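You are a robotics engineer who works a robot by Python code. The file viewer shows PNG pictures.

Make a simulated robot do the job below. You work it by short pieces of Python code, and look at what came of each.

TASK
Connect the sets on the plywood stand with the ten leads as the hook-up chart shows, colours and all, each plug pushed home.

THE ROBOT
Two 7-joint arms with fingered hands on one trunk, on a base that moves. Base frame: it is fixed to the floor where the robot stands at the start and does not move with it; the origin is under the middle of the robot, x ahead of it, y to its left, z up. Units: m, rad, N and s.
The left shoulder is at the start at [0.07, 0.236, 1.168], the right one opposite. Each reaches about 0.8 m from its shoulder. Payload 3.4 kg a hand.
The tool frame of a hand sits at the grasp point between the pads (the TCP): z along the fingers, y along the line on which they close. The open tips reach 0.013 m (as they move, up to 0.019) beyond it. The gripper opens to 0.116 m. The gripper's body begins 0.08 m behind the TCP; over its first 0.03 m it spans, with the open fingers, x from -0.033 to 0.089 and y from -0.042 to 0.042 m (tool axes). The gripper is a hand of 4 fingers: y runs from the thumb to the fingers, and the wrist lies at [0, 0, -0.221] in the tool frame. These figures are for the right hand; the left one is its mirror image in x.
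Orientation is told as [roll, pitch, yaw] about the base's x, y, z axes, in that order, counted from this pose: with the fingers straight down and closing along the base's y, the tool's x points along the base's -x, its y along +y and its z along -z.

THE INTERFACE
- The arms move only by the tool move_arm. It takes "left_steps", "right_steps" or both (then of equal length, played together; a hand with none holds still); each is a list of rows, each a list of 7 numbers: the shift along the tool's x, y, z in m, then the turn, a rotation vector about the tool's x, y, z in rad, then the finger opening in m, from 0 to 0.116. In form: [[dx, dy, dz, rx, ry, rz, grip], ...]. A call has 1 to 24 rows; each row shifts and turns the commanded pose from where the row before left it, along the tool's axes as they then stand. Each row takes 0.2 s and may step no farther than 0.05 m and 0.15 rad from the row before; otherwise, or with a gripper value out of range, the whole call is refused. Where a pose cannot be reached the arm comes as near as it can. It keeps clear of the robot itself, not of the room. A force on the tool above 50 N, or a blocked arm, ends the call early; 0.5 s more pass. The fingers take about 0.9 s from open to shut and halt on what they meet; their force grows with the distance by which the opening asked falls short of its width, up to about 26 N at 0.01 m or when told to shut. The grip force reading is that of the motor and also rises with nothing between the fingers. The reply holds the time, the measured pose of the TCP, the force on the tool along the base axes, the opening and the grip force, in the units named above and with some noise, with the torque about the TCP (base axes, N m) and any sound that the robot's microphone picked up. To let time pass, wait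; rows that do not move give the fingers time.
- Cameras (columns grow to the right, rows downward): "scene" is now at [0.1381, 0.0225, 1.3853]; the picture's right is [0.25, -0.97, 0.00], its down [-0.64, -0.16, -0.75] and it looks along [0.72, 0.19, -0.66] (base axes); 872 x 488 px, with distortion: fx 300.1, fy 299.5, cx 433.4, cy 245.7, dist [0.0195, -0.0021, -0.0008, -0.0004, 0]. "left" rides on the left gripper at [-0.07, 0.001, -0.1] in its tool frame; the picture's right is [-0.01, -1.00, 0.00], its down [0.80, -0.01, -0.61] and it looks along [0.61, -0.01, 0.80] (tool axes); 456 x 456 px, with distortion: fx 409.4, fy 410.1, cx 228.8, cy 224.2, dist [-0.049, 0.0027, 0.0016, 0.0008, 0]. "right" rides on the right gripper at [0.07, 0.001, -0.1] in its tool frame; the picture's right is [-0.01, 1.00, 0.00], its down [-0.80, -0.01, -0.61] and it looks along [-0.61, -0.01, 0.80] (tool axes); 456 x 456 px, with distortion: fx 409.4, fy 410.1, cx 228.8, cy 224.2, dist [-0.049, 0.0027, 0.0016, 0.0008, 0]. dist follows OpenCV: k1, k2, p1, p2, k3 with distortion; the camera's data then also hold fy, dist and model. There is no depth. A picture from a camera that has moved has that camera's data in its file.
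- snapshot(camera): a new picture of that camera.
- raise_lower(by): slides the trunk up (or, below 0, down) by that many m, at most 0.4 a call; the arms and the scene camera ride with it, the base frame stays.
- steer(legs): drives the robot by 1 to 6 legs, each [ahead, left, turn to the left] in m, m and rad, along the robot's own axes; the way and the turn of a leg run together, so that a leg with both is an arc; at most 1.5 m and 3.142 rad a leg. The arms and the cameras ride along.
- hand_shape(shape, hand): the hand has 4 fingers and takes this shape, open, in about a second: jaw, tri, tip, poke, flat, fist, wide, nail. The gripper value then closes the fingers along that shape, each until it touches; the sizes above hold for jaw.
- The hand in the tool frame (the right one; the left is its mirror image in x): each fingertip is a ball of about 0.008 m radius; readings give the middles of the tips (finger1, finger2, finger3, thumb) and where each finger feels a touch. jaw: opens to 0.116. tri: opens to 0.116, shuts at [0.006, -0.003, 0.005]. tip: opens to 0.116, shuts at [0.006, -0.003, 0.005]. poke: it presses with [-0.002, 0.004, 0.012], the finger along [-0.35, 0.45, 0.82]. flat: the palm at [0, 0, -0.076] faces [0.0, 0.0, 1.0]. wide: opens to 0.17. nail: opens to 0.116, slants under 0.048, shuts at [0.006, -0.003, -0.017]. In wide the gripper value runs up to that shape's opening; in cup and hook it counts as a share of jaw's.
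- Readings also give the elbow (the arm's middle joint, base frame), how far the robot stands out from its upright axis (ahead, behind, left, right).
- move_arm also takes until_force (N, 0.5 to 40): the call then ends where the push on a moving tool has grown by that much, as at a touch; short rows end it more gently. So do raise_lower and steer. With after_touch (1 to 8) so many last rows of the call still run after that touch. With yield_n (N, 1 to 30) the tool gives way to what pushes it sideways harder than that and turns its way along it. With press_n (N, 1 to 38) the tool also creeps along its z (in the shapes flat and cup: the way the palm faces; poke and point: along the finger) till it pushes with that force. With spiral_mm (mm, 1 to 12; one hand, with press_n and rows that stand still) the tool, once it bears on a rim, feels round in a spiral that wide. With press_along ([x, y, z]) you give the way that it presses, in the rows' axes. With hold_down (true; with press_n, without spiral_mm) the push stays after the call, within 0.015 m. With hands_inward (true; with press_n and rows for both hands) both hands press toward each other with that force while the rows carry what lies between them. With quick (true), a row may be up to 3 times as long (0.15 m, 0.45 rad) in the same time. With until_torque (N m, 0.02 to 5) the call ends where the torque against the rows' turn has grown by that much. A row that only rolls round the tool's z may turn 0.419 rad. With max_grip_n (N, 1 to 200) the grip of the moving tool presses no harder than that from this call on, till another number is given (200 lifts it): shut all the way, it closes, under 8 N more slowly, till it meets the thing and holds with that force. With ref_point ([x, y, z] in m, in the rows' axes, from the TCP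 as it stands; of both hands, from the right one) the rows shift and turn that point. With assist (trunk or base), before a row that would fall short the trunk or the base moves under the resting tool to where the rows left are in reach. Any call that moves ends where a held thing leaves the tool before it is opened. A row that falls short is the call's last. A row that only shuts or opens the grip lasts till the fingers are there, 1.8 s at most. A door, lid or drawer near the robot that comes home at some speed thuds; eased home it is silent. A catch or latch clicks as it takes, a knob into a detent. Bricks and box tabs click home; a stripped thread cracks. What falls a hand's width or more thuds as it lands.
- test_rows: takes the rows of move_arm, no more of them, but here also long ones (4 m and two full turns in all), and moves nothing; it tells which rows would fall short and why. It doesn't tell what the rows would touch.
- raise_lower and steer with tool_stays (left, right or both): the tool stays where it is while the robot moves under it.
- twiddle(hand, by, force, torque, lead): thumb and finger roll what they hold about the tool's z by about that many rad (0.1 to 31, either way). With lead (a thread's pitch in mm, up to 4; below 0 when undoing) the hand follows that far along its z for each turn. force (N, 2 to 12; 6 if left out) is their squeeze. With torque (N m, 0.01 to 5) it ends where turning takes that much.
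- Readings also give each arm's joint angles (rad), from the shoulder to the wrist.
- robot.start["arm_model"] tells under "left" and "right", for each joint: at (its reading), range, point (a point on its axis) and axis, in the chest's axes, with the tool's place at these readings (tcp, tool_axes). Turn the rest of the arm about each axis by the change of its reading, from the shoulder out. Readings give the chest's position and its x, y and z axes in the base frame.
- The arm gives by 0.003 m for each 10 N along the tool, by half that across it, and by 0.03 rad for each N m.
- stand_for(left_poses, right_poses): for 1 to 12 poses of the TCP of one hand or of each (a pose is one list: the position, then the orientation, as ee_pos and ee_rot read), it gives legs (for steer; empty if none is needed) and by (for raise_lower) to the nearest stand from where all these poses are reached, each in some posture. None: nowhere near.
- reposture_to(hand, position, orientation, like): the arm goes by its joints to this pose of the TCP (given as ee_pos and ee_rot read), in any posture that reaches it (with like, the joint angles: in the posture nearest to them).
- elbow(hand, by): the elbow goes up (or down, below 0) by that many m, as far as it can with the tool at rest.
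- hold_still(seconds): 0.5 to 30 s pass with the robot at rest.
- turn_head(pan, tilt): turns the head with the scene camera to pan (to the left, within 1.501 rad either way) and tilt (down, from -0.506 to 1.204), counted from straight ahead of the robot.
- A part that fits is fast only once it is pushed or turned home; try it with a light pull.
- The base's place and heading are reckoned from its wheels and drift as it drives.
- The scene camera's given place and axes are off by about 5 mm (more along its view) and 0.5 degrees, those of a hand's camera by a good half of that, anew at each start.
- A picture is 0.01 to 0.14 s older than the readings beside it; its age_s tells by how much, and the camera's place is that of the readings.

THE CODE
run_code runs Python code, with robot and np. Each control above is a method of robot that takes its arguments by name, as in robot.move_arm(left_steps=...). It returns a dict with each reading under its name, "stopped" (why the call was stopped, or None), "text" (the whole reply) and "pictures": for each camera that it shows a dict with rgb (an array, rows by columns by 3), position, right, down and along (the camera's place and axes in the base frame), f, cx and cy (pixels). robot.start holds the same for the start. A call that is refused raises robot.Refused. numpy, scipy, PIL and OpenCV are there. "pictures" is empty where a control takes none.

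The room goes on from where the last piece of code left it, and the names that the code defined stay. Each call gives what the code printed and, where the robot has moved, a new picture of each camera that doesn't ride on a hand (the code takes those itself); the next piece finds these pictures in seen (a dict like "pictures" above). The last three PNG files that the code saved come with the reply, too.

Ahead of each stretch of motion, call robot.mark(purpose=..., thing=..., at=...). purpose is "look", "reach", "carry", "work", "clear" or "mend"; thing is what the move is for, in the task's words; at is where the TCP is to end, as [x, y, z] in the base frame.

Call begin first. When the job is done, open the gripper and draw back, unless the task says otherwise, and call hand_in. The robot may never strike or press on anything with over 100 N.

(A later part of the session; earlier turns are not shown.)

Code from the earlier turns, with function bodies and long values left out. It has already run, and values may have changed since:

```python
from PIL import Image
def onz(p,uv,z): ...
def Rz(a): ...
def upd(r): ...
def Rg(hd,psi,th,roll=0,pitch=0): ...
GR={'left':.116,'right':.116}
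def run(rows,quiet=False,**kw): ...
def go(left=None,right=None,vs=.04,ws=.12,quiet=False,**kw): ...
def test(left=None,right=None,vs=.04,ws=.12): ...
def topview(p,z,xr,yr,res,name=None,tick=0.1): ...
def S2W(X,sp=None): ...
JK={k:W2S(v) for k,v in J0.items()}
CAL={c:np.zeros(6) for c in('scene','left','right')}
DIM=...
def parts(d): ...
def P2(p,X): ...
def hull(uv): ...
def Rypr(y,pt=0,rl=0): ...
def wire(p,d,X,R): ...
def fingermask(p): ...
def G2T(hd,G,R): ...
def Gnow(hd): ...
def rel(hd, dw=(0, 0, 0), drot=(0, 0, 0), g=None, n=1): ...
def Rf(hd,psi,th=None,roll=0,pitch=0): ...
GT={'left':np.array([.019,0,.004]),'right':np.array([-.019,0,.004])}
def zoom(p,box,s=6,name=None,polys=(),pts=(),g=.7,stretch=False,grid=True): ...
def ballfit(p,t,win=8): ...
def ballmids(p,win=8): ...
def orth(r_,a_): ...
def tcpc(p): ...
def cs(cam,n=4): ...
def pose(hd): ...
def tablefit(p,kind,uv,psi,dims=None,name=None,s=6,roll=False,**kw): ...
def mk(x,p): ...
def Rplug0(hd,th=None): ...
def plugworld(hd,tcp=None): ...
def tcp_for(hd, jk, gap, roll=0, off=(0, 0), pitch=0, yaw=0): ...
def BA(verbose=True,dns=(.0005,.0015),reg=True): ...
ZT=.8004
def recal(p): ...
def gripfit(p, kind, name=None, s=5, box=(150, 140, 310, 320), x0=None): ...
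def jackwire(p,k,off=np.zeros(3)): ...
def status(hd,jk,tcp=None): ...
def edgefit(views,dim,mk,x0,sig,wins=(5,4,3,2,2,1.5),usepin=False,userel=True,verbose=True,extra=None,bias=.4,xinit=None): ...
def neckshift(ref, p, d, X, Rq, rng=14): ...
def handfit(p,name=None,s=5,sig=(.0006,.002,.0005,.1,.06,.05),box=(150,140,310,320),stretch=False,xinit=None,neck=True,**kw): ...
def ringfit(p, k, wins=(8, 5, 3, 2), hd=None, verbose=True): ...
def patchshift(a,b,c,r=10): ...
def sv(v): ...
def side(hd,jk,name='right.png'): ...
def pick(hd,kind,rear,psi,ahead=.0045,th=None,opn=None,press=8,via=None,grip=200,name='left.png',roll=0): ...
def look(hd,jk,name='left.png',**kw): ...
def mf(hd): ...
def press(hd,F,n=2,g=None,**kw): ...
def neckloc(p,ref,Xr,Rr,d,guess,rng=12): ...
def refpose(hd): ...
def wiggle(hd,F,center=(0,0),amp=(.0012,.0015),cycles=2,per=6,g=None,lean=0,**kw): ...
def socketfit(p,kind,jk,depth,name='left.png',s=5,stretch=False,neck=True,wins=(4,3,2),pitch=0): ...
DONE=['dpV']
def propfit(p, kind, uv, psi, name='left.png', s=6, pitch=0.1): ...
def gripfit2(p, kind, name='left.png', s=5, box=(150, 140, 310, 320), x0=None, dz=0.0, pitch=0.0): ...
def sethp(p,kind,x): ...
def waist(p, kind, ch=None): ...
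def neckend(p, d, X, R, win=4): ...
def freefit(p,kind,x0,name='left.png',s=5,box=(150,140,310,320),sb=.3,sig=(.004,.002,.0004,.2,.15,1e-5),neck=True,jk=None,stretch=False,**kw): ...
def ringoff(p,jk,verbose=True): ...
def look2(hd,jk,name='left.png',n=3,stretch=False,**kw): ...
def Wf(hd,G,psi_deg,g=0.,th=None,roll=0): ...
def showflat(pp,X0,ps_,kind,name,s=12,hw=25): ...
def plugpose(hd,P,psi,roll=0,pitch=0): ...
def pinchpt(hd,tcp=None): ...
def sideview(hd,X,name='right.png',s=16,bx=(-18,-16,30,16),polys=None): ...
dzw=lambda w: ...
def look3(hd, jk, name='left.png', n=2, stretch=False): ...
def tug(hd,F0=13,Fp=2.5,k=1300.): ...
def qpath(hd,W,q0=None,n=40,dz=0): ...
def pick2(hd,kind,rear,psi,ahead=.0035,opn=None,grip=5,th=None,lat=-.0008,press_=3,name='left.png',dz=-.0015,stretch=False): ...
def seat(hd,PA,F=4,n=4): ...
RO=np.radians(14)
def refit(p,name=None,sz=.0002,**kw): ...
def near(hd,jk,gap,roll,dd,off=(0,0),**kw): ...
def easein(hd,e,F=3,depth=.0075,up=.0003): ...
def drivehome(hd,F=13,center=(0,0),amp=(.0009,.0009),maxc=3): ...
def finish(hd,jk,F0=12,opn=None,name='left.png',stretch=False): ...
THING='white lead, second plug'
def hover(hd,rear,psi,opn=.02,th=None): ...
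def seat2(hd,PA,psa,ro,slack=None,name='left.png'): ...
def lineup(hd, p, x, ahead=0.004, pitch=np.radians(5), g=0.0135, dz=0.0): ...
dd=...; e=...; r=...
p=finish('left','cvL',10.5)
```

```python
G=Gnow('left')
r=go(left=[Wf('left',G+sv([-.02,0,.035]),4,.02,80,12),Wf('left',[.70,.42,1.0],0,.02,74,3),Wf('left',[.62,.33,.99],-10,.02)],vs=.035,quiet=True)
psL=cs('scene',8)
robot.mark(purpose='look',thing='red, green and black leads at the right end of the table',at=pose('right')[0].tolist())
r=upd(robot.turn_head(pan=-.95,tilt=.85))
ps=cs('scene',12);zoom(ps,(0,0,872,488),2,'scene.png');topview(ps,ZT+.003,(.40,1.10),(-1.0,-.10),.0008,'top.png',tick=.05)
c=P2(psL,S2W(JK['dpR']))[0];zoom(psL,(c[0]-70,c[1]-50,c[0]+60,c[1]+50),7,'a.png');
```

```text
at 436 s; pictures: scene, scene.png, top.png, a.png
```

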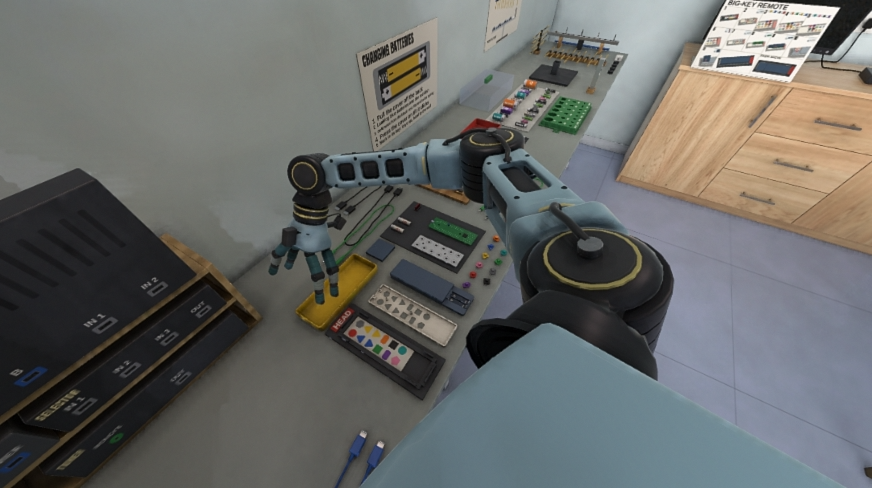

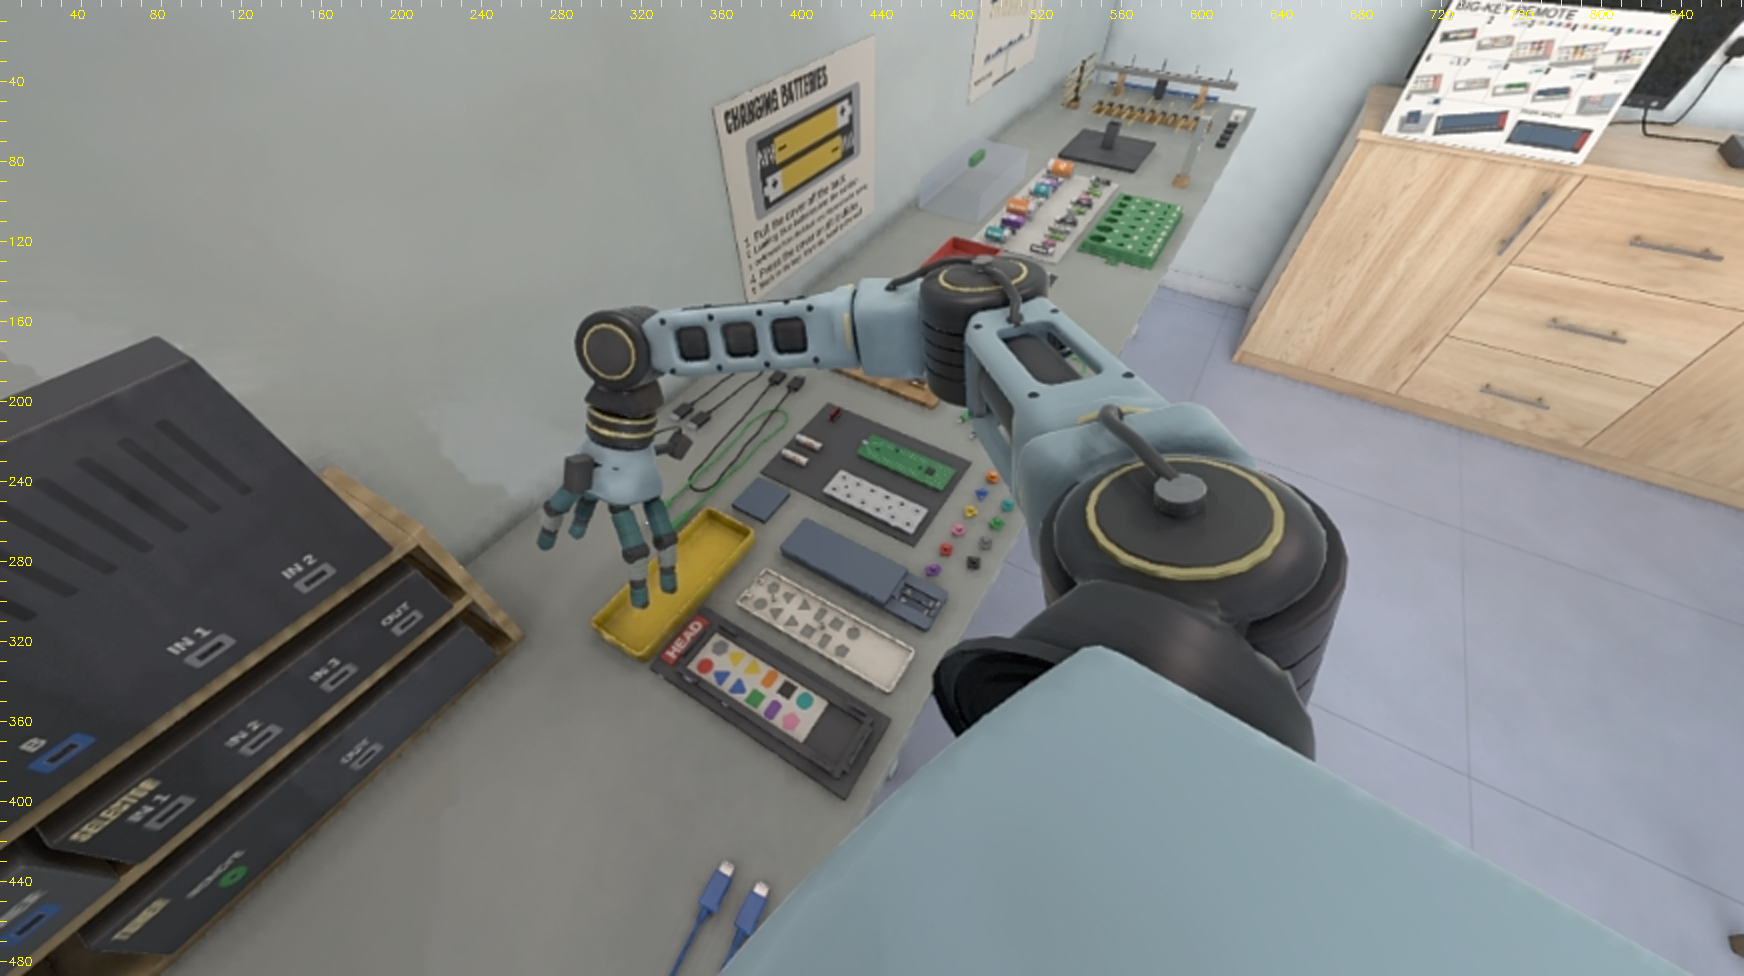

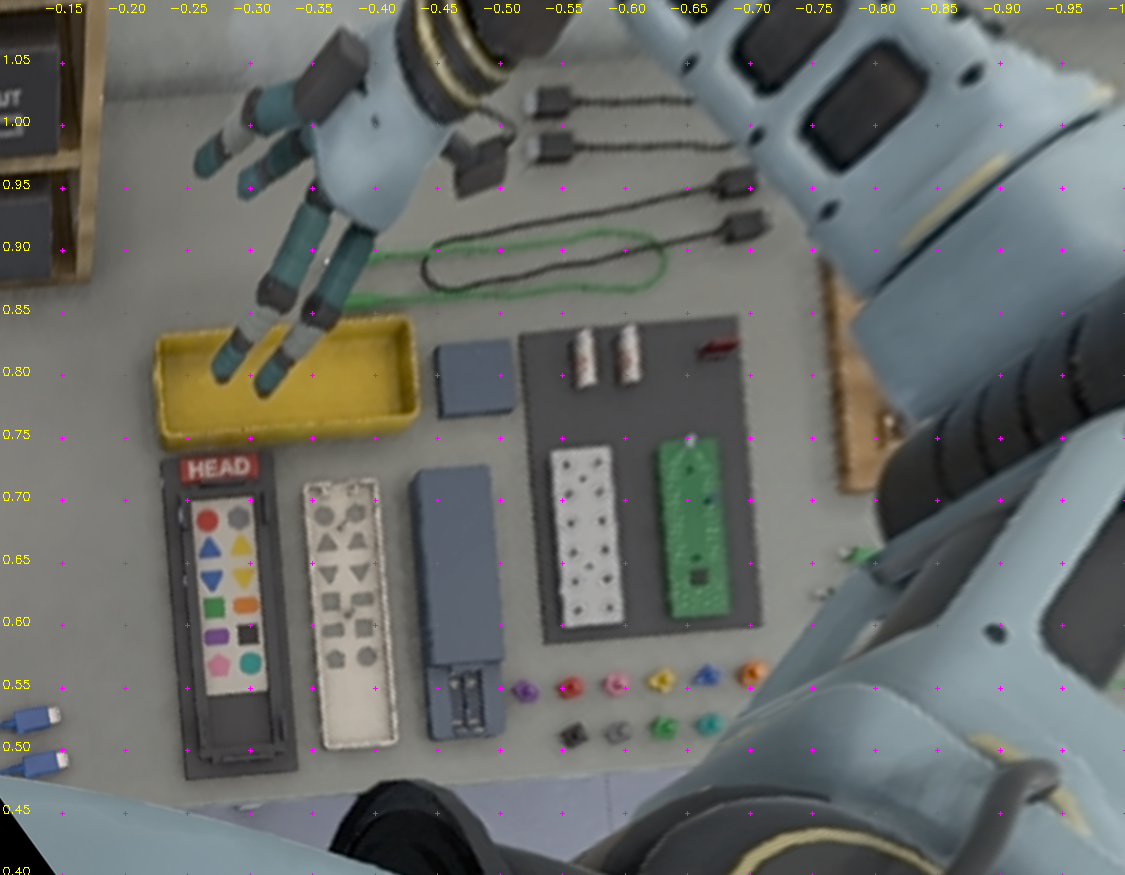

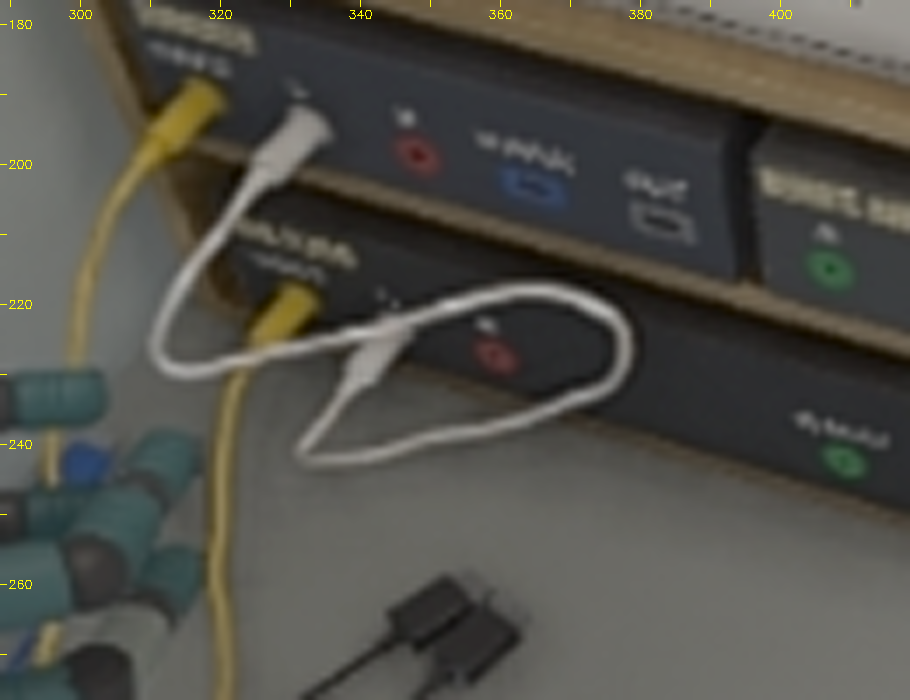

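```python
GT['right']=np.array([.019,0,.004])
def Wg(G,psi_deg,g=0.,th=35,roll=0):
    R=Rg('right',np.radians(psi_deg),np.radians(th),np.radians(roll));return (G2T('right',G,R),R,g)
print(Gnow('right'))
W=[Wg([.72,-.40,.97],50,.06,25),Wg([.63,-.58,.97],-10,.03,25),Wg([.555,-.765,.89],-66,.024,35)]
t=test(right=W);qpath('right',W)
t=test(right=W+[Wg([.568,-.785,.808],-62,.024,35)])
```

```text
[ 0.7917 -0.2751  0.9081]
25 rows: every row is in reach
right fingertips at the last pose, as now bent (base frame): [[0.614, -0.741, 0.889], [0.627, -0.77, 0.911], [0.506, -0.824, 0.911], [0.493, -0.795, 0.889]]
[ 0.79 -0.26  0.92] [ 1.24  0.88 -1.44  1.42  1.89 -1.21 -2.81] 0.0001 [ 0.53 -0.5   1.16]
[ 0.76 -0.33  0.96] [ 1.3   1.23 -1.44  1.78  1.8  -1.11 -2.35] 0.0000 [ 0.46 -0.56  1.2 ]
[ 0.72 -0.4   0.98] [ 1.31  1.56 -1.45  2.03  1.66 -1.04 -1.92] 0.0000 [ 0.38 -0.58  1.22]
[ 0.68 -0.49  0.98] [ 1.29  1.83 -1.47  2.13  1.54 -0.95 -1.57] 0.0000 [ 0.3  -0.58  1.24]
[ 0.65 -0.58  0.98] [ 1.27  2.01 -1.5   2.12  1.43 -0.92 -1.23] 0.0000 [ 0.26 -0.57  1.25]
[ 0.61 -0.67  0.96] [ 1.25  2.09 -1.61  2.04  1.17 -0.82 -0.78] 0.0000 [ 0.24 -0.56  1.26]
[ 0.57 -0.77  0.91] [ 1.28  2.   -1.81  1.8   0.9  -0.77 -0.26] 0.0000 [ 0.26 -0.57  1.24]
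[ 0.56 -0.78  0.9 ] [ 1.28  1.98 -1.83  1.76  0.88 -0.77 -0.2 ] 0.0000 [ 0.26 -0.57  1.24]
27 rows: every row is in reach
right fingertips at the last pose, as now bent (base frame): [[0.625, -0.757, 0.807], [0.64, -0.785, 0.829], [0.524, -0.847, 0.829], [0.509, -0.819, 0.807]]
at 436 s; pictures: scene
```

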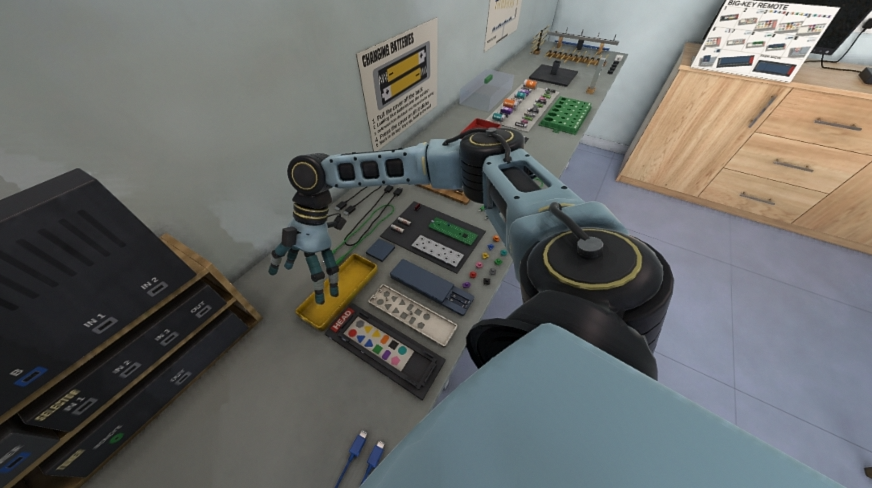

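```python
THING='red lead'
W=[Wg([.72,-.40,.97],50,.06,25),Wg([.62,-.58,.95],-10,.03,22),Wg([.545,-.745,.86],-66,.022,22)]
robot.mark(purpose='reach',thing=THING,at=W[-1][0].tolist())
r=go(right=W,vs=.04,ws=.14)
p=cs('right',6);zoom(p,(0,0,456,456),2,'right.png');ps=cs('scene',8);topview(ps,ZT+.003,(.42,.80),(-1.15,-.60),.0006,'top.png',tick=.05);
```

```text
t=440.7 stopped=None
 l p=[0.6149, 0.3318, 1.0093] e=[0.006, -1.255, -0.179] F=[-0.1, 0.4, 0.5] gap=0.0209 gf=0.2 elb=[0.2113, 0.3885, 1.3112] q=[0.9, 2.28, -1.86, 2.42, -1.81, -0.53, -1.67]
 r p=[0.5502, -0.7635, 0.8732] e=[-0.003, -0.378, -1.15] F=[-0.2, -0.6, -0.3] gap=0.0210 gf=0.0 elb=[0.282, -0.5753, 1.2403] q=[1.21, 1.92, -1.79, 1.62, 1.28, -0.78, -0.5]
  >> right joints allow a turn about the tool's z of: [3.491, -2.443]
at 441 s; pictures: scene, right.png, top.png
```

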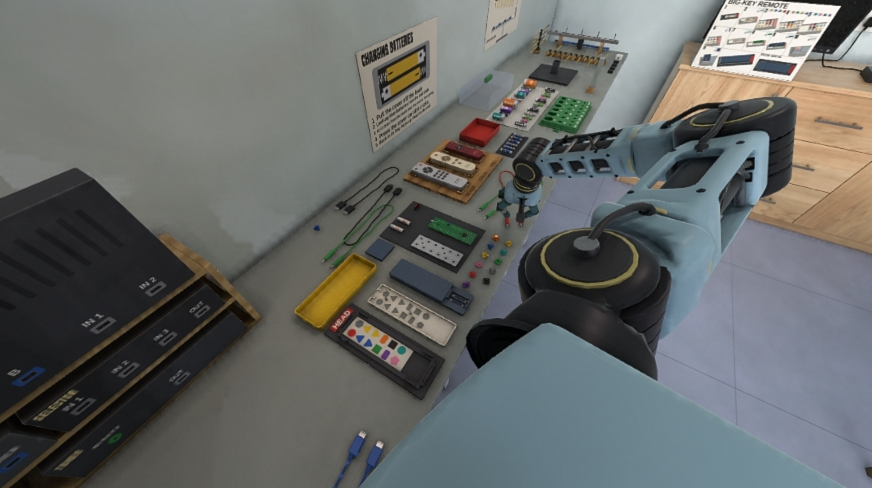

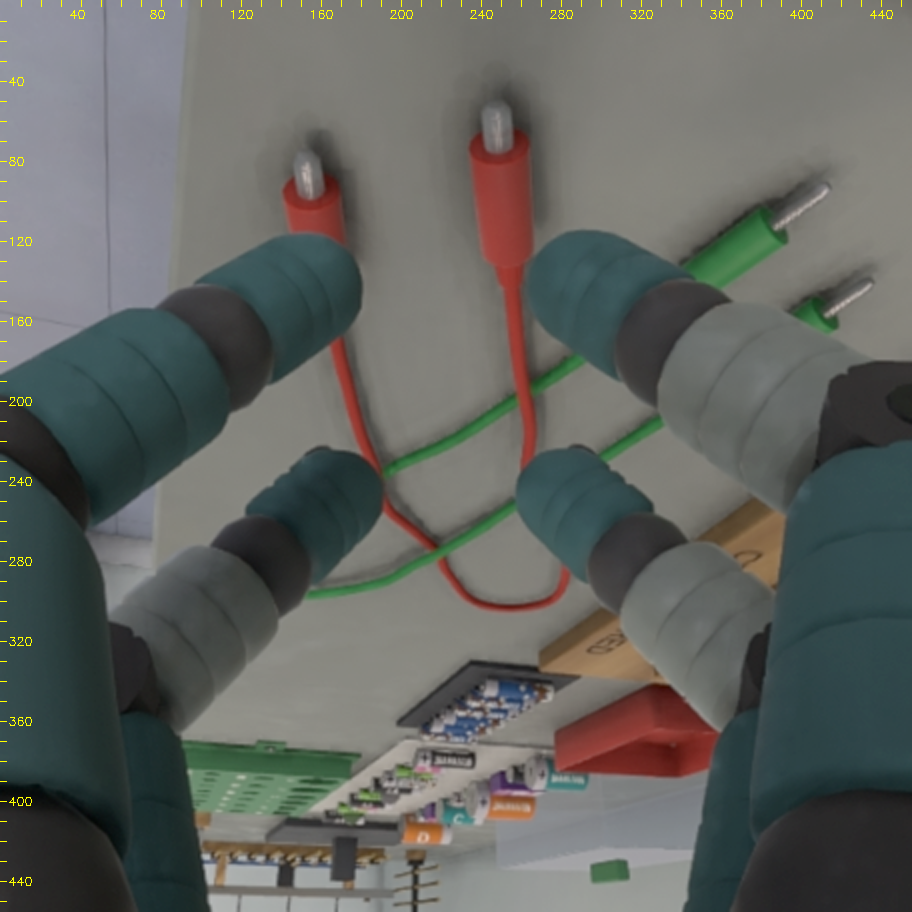

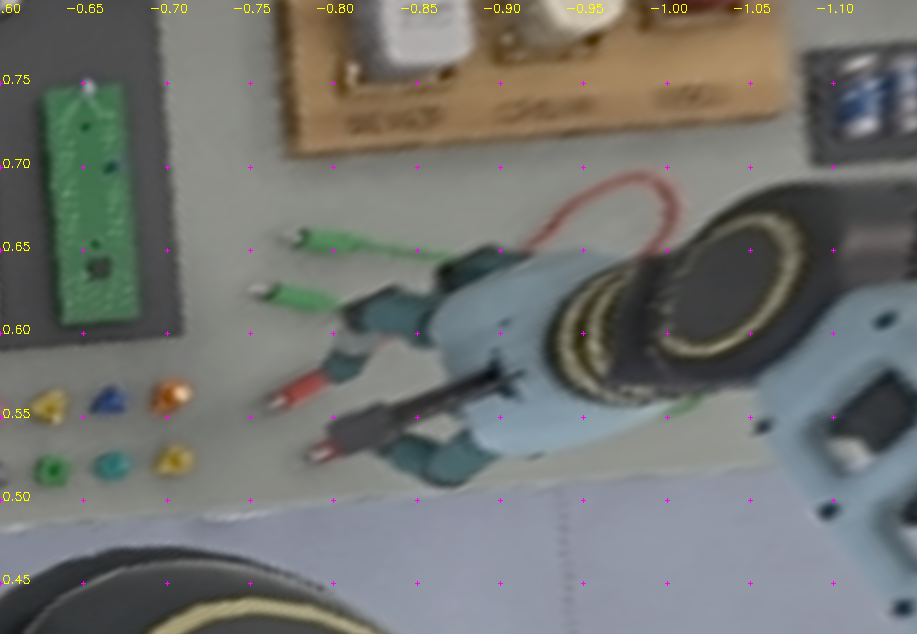

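```python
p=cs('right',12)
rear,psi=tablefit(p,'rca',(253,124),np.radians(116),usepin=True)
rearB,psiB=tablefit(p,'rca',(162,138),np.radians(106),usepin=True)
zoom(p,(140,160,340,320),5,'right.png')
def dimfit(p,kind,X0,psi0,keys,name='a.png',s=7,roundish=True,stretch=False,**kw):
    d0=DIM[kind]
    def mk(x,p):
        d=dict(d0);d.update(zip(keys,x[3:]));return d,np.array([x[0],x[1],ZT+d.get('R',d.get('H'))]),Rypr(x[2])
    x,M=edgefit([p] if isinstance(p,dict) else p,None,mk,[X0[0],X0[1],psi0]+[d0[k] for k in keys],[.004,.004,.3]+[.003]*len(keys),usepin=True,**kw);q=p if isinstance(p,dict) else p[0]
    d,X,R=mk(x,q);print(X,np.degrees(x[2]),{k:round(d[k]*1e3,2) for k in d});c=P2(q,X+R[:,0]*.015)[0]
    zoom(q,(c[0]-70,c[1]-55,c[0]+70,c[1]+55),s,name,wire(q,d,X,R),[(m[6],(255,0,0)) for m in M[::2] if m[0] is q],stretch=stretch);return d,X,x[2]
F=onz(p,(385,112),ZT+.005);T_=onz(p,(413,93),ZT+.005);print(F,T_,np.linalg.norm(F-T_));u=(T_-F)/np.linalg.norm(T_-F)
DIM['green']['Lp']=.015
d,Xg,pg=dimfit(p,'green',F-u*.028,np.arctan2(u[1],u[0]),['R','Lp','rp'],bias=.1)
```

```text
edges 119 med 0.27 outl 0.07 bias -0.28; rca rear [ 0.5741 -0.7891  0.8065] psi 119.8
edges 61 med 0.35 outl 0.21 bias 0.15; rca rear [ 0.5404 -0.8129  0.8065] psi 108.8
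[ 0.6247 -0.7599  0.8054] [ 0.628  -0.7466  0.8054] 0.013777114253565656
edges 78 med 0.25 outl 0.10 bias -0.00; [ 0.6178 -0.7858  0.8058] 76.3003116379504 {'L': 28.0, 'R': np.float64(5.44), 'r0': 3.5, 'r1': 2.5, 'Lr': 10.0, 'rp': np.float64(0.49), 'Lp': np.float64(12.7)}
at 441 s; pictures: right.png, a.png
```

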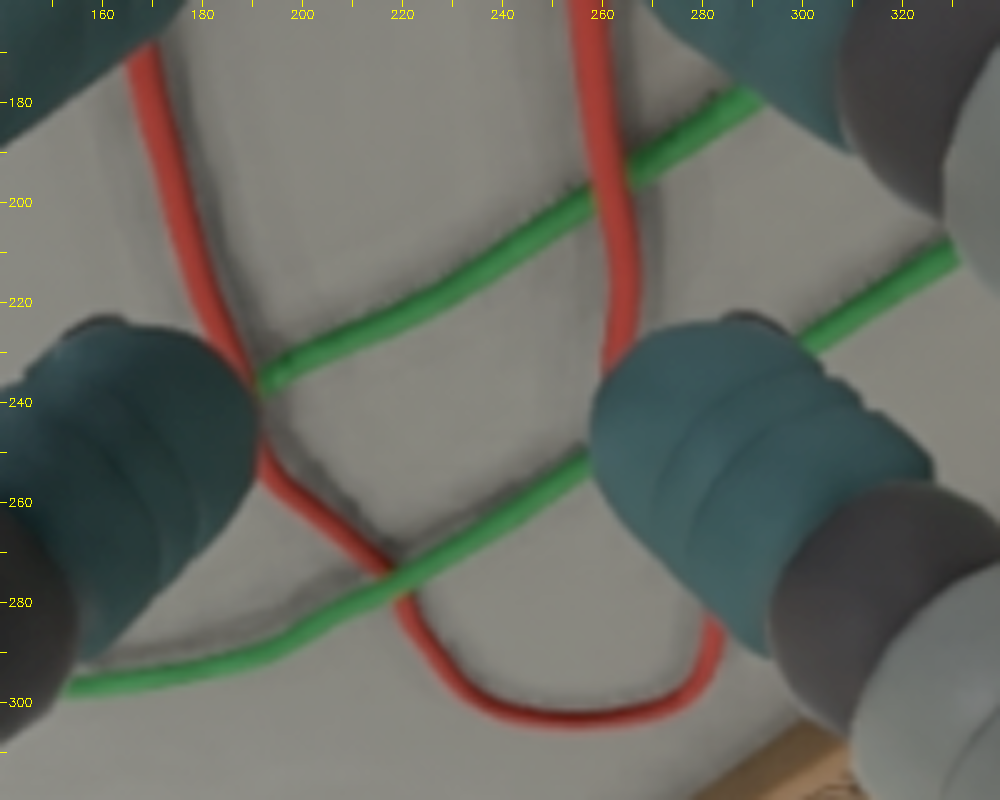

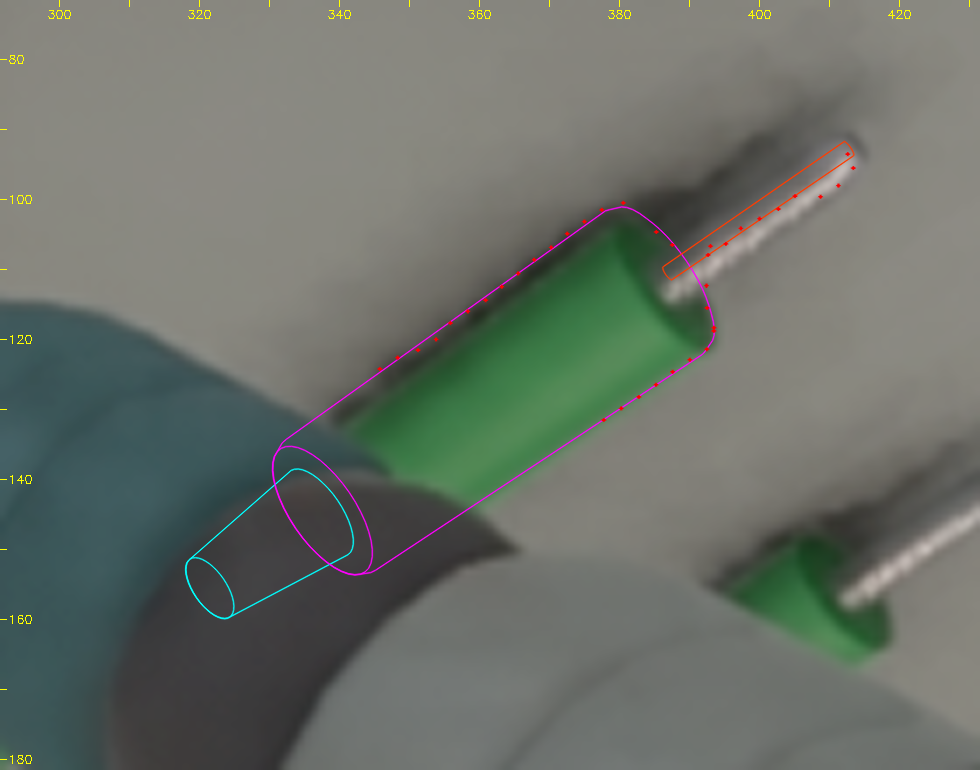

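```python
DIM['green'].update(R=.0049,Lp=.014,rp=.00175)
ballmids(p,win=12); print(CAL['right'],CAL['left'])
```

```text
-1 [([167.4, 248.1], [-0.93, -0.49], 0.29), ([281.2, 247.4], [-0.83, -0.38], 0.2)]
1 [([152.1, 144.6], [-1.52, -0.19], 0.22), ([288.3, 145.9], [-1.19, 0.61], 0.52)]
[ 0.0005 -0.0004  0.0012  0.0038  0.0002  0.0019] [-0.0003  0.0001 -0.0012 -0.0039 -0.0048  0.0005]
at 441 s; pictures: none, as the robot has not moved
```

```python
GT['right']=np.array([.019,-.0011,.004]);THR=22
G=rear+Rz(psi)[:,0]*.012;G[2]=ZT+.0078;ph=np.degrees(psi)-180
r=go(right=[Wg(G+[0,0,.02]+Rz(psi)[:,0]*.006,ph,.021,THR)],vs=.02,quiet=True)
p=cs('right',6);rear,psi=tablefit(p,'rca',P2(p,rear)[0],psi,usepin=True);Image.fromarray(zoom(p,(100,40,360,340),3.3,None,wire(p,DIM['rca'],rear,Rz(psi)),grid=False)[::-1,::-1].copy()).save('right.png');print(Gnow('right'))
```

```text
edges 180 med 0.28 outl 0.12 bias -0.28; rca rear [ 0.574  -0.7866  0.8065] psi 120.3
[ 0.5657 -0.7723  0.8252]
at 442 s; pictures: scene, right.png
```

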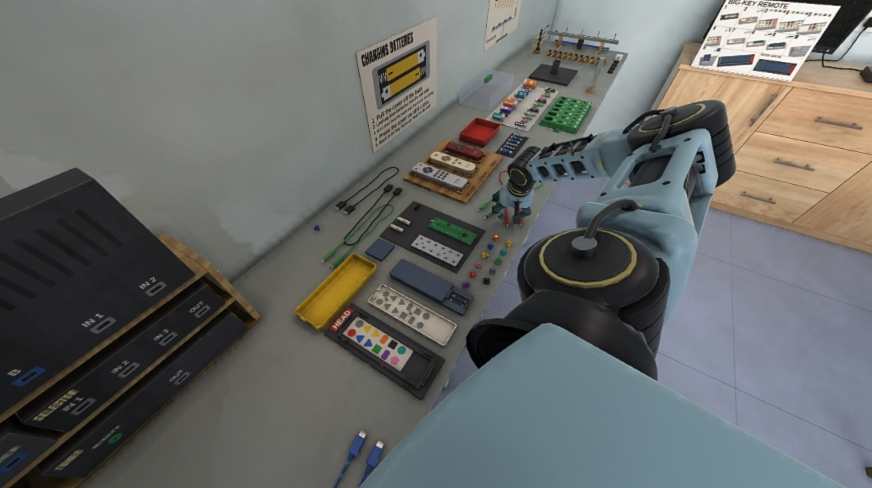

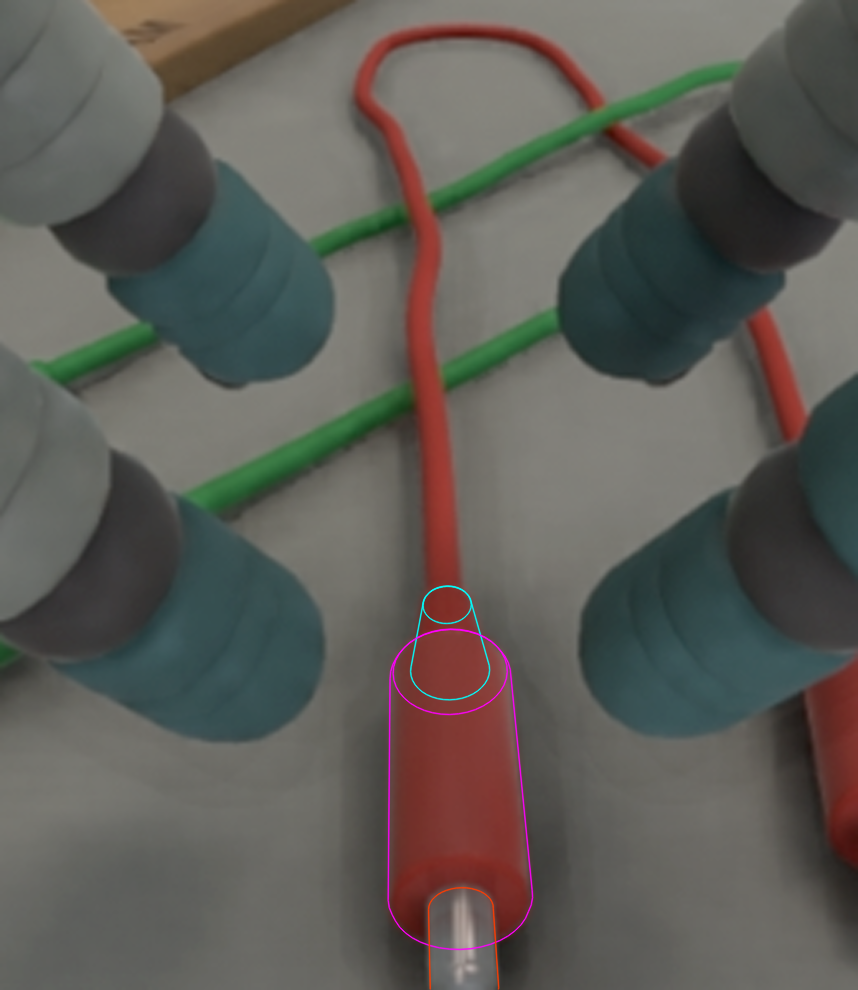

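```python
def pickR(kind,rear,psi,ahead=.012,th=22,back=True,grip=8,opn=None,name='right.png'):
    d=DIM[kind];opn=opn or 2*d.get('R',d.get('W'))+.007;ph=np.degrees(psi)-(180 if back else 0)
    G=rear+Rz(psi)[:,0]*ahead;G[2]=ZT+.0078
    r=go(right=[Wg(G+[0,0,.008],ph,opn,th),Wg(G,ph,opn,th)],vs=.007,ws=.06,until_force=5,quiet=True)
    e=G-Gnow('right');print('off',np.round(Rz(-psi)@e*1e3,1),end=' ');e[2]=0
    dn=(pose('right')[1].T@[0,0,-1.]).tolist()
    r=run({'right':rel('right',e if np.linalg.norm(e)>.001 and not r['stopped'] else e*0,g=opn)+[[0,0,0,0,0,0,opn]]+[[0,0,0,0,0,0,0.]]*2},press_n=3,press_along=dn,max_grip_n=grip,quiet=True)
    print('G',Gnow('right'),r['right_wrist_force'],r.get('right_touch'),r['right_fingertips'],r['t'])
    return viewR(name)
def viewR(name='right.png',box=(110,20,350,300),s=3.3):
    p=cs('right',3);Image.fromarray(zoom(p,box,s,None,grid=False)[::-1,::-1].copy()).save(name);return p
p=pickR('rca',rear,psi)
```

```text
off [ 0.4 -1.1 -2.4] G [ 0.5686 -0.7739  0.8126] [0.6, 0.5, 2.4] [[0.0216, 0.0104, 0.0119], None, None, [0.0193, -0.0056, 0.0071]] [[0.0189, 0.0124, 0.0047], [-0.0187, 0.0069, 0.0045], [-0.0191, -0.0074, 0.0051], [0.0183, -0.0114, 0.0045]] 444.7
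at 445 s; pictures: scene, right.png
```

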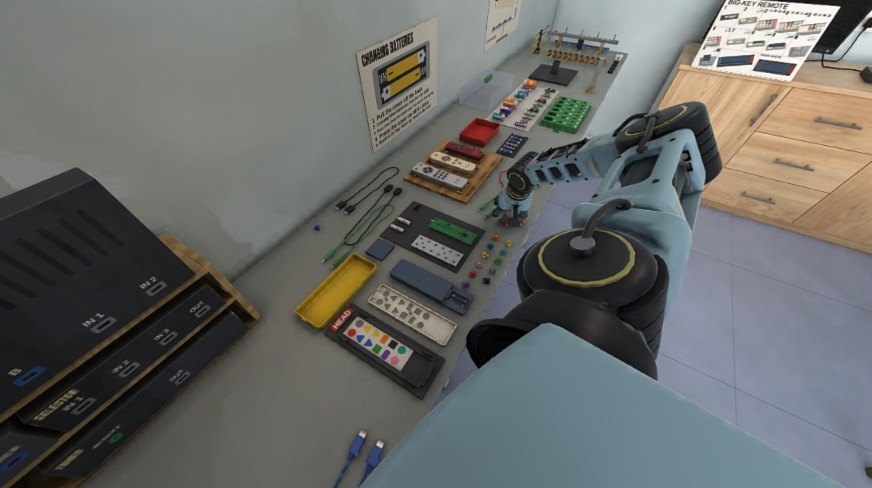

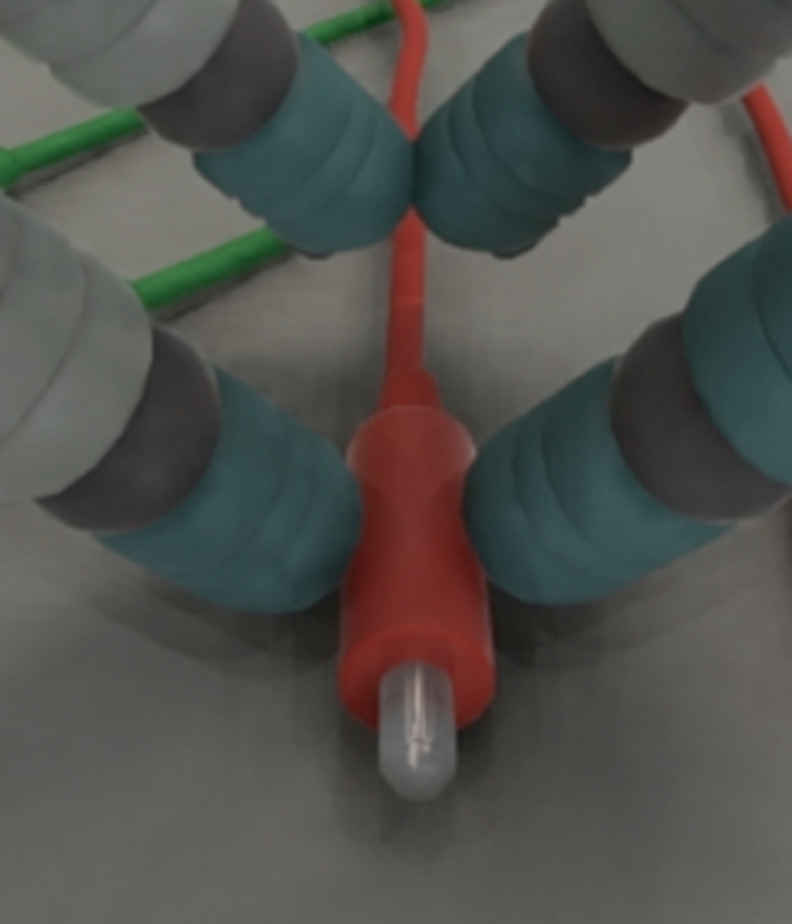

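```python
G0=Gnow('right');print(G0,pose('right')[0])
print(test(right=[Wg(G0+[0,0,.05],-59.7,0,22),Wg([.58,-.82,.98],-65,0,35),Wg([.59,-.88,1.15],-70,0,45)])['text'][:0])
robot.mark(purpose='carry',thing='red lead',at=G2T('right',[.59,-.88,1.15],Wg([0,0,0],-70,0,45)[1]).tolist())
r=go(right=[Wg(G0+[0,0,.015],-59.7,0,22),Wg(G0+[0.002,-.004,.06],-60,0,24)],vs=.015)
p=viewR()
s=cs('scene',3);zoom(s,(300,100,700,400),2.5,'a.png')
```

```text
[ 0.5686 -0.7739  0.8126] [ 0.5776 -0.7873  0.8235]
11 rows: every row is in reach
right fingertips at the last pose, as now bent (base frame): [[0.603, -0.877, 1.146], [0.608, -0.903, 1.174], [0.595, -0.908, 1.173], [0.583, -0.885, 1.147]]

t=446.1 stopped=stopped in row 4 (right hand): the held thing left the tool; the commanded pose is now the measured one
 l p=[0.6151, 0.3318, 1.0094] e=[0.006, -1.255, -0.179] F=[0.3, -0.6, 0.0] gap=0.0209 gf=0.1 elb=[0.2113, 0.3885, 1.3112] q=[0.9, 2.28, -1.86, 2.42, -1.81, -0.53, -1.67]
 r p=[0.5784, -0.7892, 0.8405] e=[-0.004, -0.391, -1.046] F=[-0.4, 0.3, 0.2] gap=0.0001 gf=7.7 elb=[0.3244, -0.5852, 1.2238] q=[1.17, 1.74, -1.84, 1.38, 1.43, -0.64, -0.7]
  >> right joints allow a turn about the tool's z of: [3.665, -2.269] | stopped in row 4 (right hand): the held thing left the tool; the commanded pose is now the measured one
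at 446 s; pictures: scene, right.png, a.png
```

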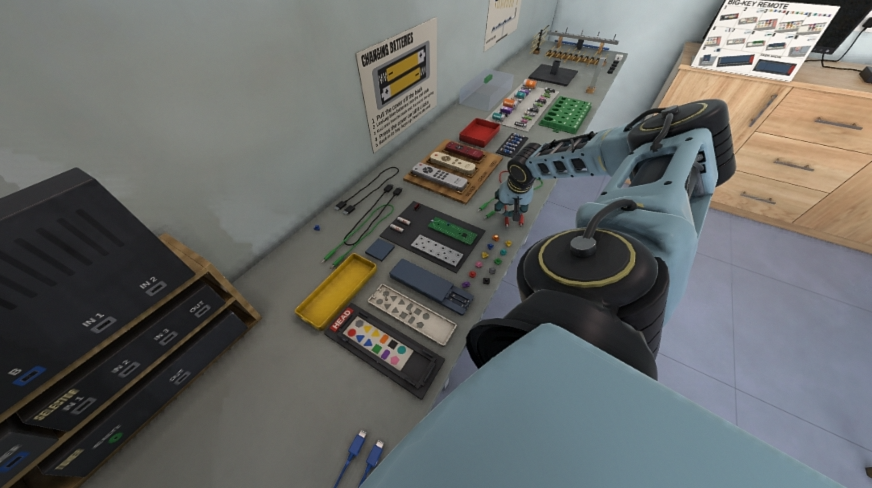

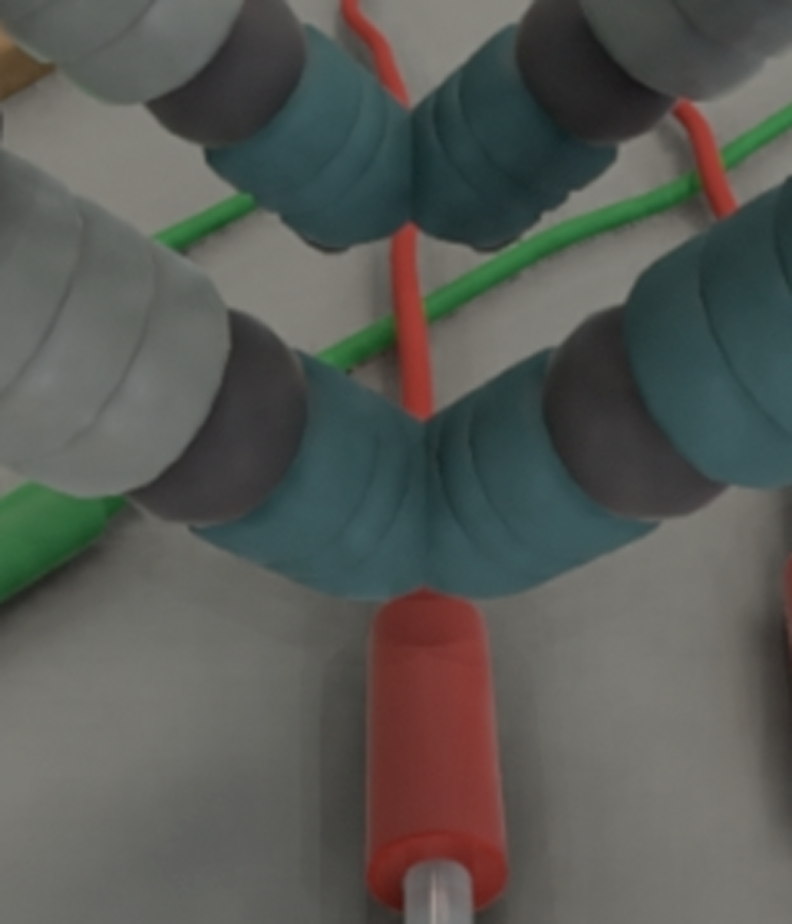

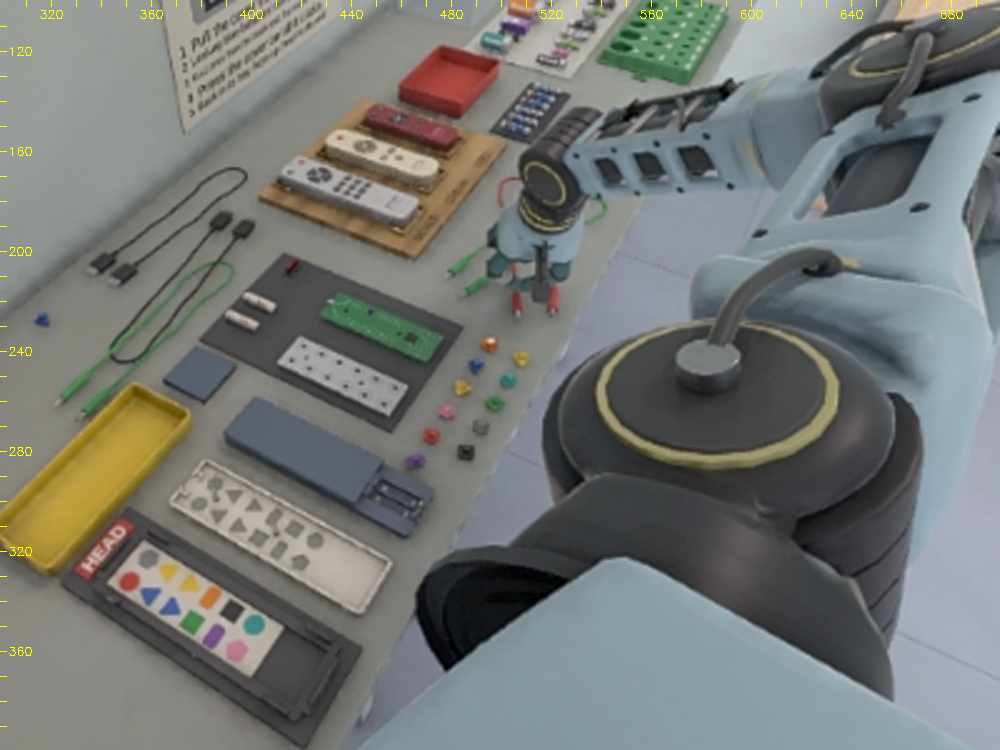

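```python
p=cs('right',4)
Image.fromarray(zoom(p,(0,0,456,456),2,None,grid=True)).save('right.png')
print(p['tips'],p['tcp'][0])
XA,pa=tablefit(p,'rca',(221,115),np.radians(120),name='a.png',usepin=True)
# free height
d=DIM['rca'];mk=lambda x,p:(d,np.array(x[:3]),Rypr(x[3]))
x,M=edgefit([p],None,mk,list(XA)+[pa],[.004,.004,.004,.3],usepin=True,bias=.1);print(x[:3],np.degrees(x[3]))
```

```text
[[0.019, 0.0032, 0.0033], [-0.0191, 0.0062, 0.0045], [-0.0194, -0.0052, 0.0042], [0.0187, -0.0051, 0.0032]] [ 0.5782 -0.7885  0.8413]
edges 145 med 0.20 outl 0.04 bias -0.49; rca rear [ 0.5738 -0.7846  0.8065] psi 120.4
edges 140 med 0.18 outl 0.05 bias 0.02; [ 0.5749 -0.7865  0.803 ] 120.50750852978075
at 446 s; pictures: right.png, a.png
```

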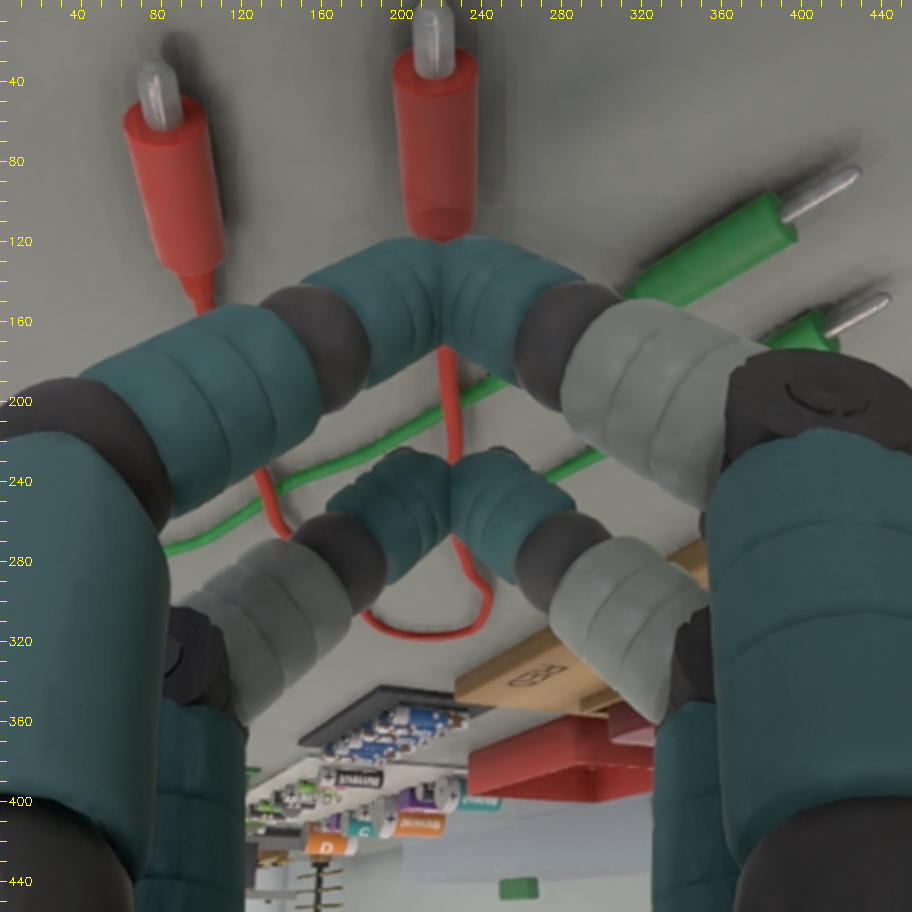

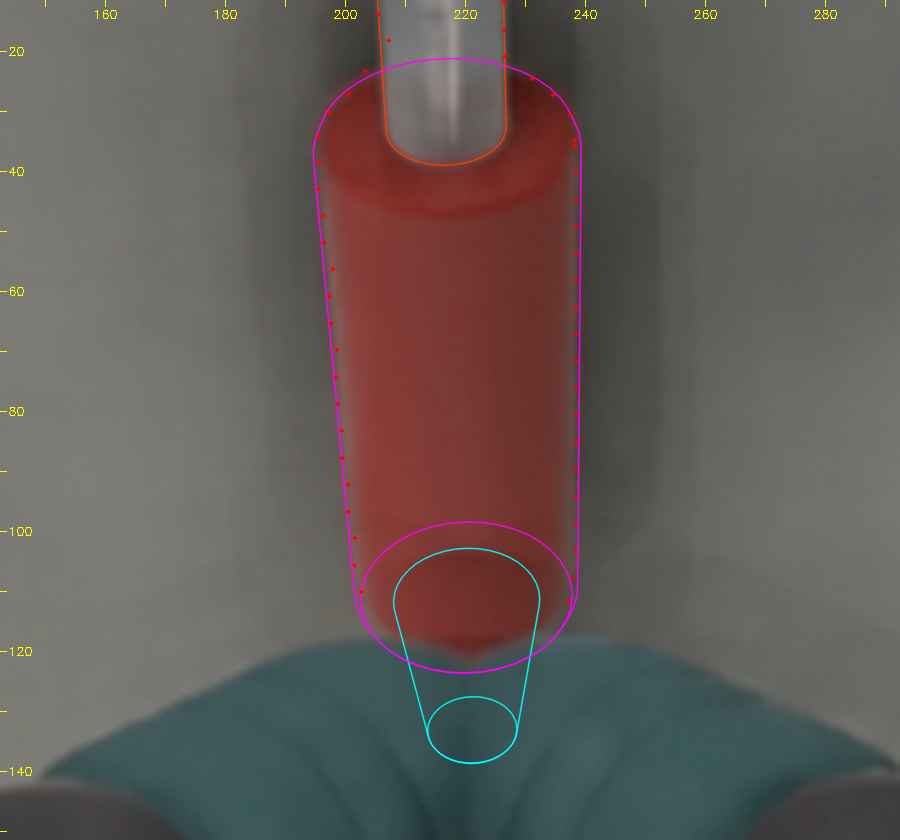

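```python
mid=XA+Rz(pa)[:,0]*.013
Rn=Rg('right',pa-np.pi,0)
NT=np.array([.006,-.003,-.017])
T=mid-Rn@NT;T[2]=.845
robot.mark(purpose='mend',thing='red lead',at=T.tolist())
r=go(right=[(T,Rn,.03)],quiet=True)
r=upd(robot.hand_shape(shape='nail',hand='right'));print(r['text'])
GR['right']=r['right_finger_gap']
r=run({'right':[[0,0,0,0,0,0,.022]]});print(r['right_fingertips'])
p=cs('right',3);zoom(p,(0,0,456,456),2,'right.png')
```

```text
t: 448.7
left_ee_pos: [0.6152, 0.3317, 1.0093]
left_ee_rot: [0.008, -1.255, -0.179]
left_wrist_force: [0.2, -0.4, 0.8]
left_wrist_torque: [0.01, -0.02, 0.0]
left_finger_gap: 0.0209
left_gripper_force: 0.0
left_shape: jaw
left_fingertips: [[-0.0188, 0.0181, 0.0058], [0.0189, 0.0179, 0.0037], [0.0185, -0.0187, 0.0039], [-0.0189, -0.0176, 0.0038]]
left_joint angles: [0.904, 2.278, -1.859, 2.423, -1.81, -0.531, -1.667]
left_elbow: [0.2113, 0.3885, 1.3112]
right_ee_pos: [0.5725, -0.7772, 0.8436]
right_ee_rot: [-0.002, 0.001, -1.043]
right_wrist_force: [0.0, 0.7, -0.1]
right_wrist_torque: [-0.01, 0.01, 0.02]
right_finger_gap: 0.1141
right_gripper_force: 0.0
right_shape: nail
right_fingertips: [[0.0189, 0.0639, 0.0043], [-0.0186, 0.0653, 0.0047], [-0.0186, -0.064, 0.0044], [0.0182, -0.0651, 0.005]]
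right_joint angles: [1.199, 1.525, -1.822, 0.922, 1.967, -1.077, -1.227]
right_elbow: [0.3799, -0.5818, 1.1998]
trunk travel left (down, up): [-0.728, 0.212]
robot x, y, heading: [0.2695, -0.0717, 0.006]
stands out: [0.374, 0.263, 0.527, 0.765]
chest position: [0.2739, -0.0741, 1.2217]
chest axes: [[1.0, 0.0053, -0.0006], [-0.0053, 1.0, 0.0007], [0.0006, -0.0007, 1.0]]
head pan, tilt: [-0.948, 0.85]
t=451.0 stopped=None
 l p=[0.6152, 0.3317, 1.0093] e=[0.008, -1.255, -0.179] F=[0.7, 0.0, 0.0] gap=0.0209 gf=0.1 elb=[0.2113, 0.3885, 1.3112] q=[0.9, 2.28, -1.86, 2.42, -1.81, -0.53, -1.67]
 r p=[0.5725, -0.7772, 0.8436] e=[-0.002, 0.001, -1.043] F=[0.4, 0.1, -0.4] gap=0.0214 gf=0.0 elb=[0.3799, -0.5818, 1.1998] q=[1.2, 1.52, -1.82, 0.92, 1.97, -1.08, -1.23]
  >> left_mean force: [-0.01, -0.05, 0.11] | right_mean force: [0.0, 0.22, -0.13] | right joints allow a turn about the tool's z of: [4.189, -1.745]
[[0.0193, 0.0188, -0.0178], [-0.0184, 0.0191, -0.0181], [-0.0187, -0.0184, -0.0165], [0.0183, -0.0195, -0.017]]
at 451 s; pictures: scene, right.png
```

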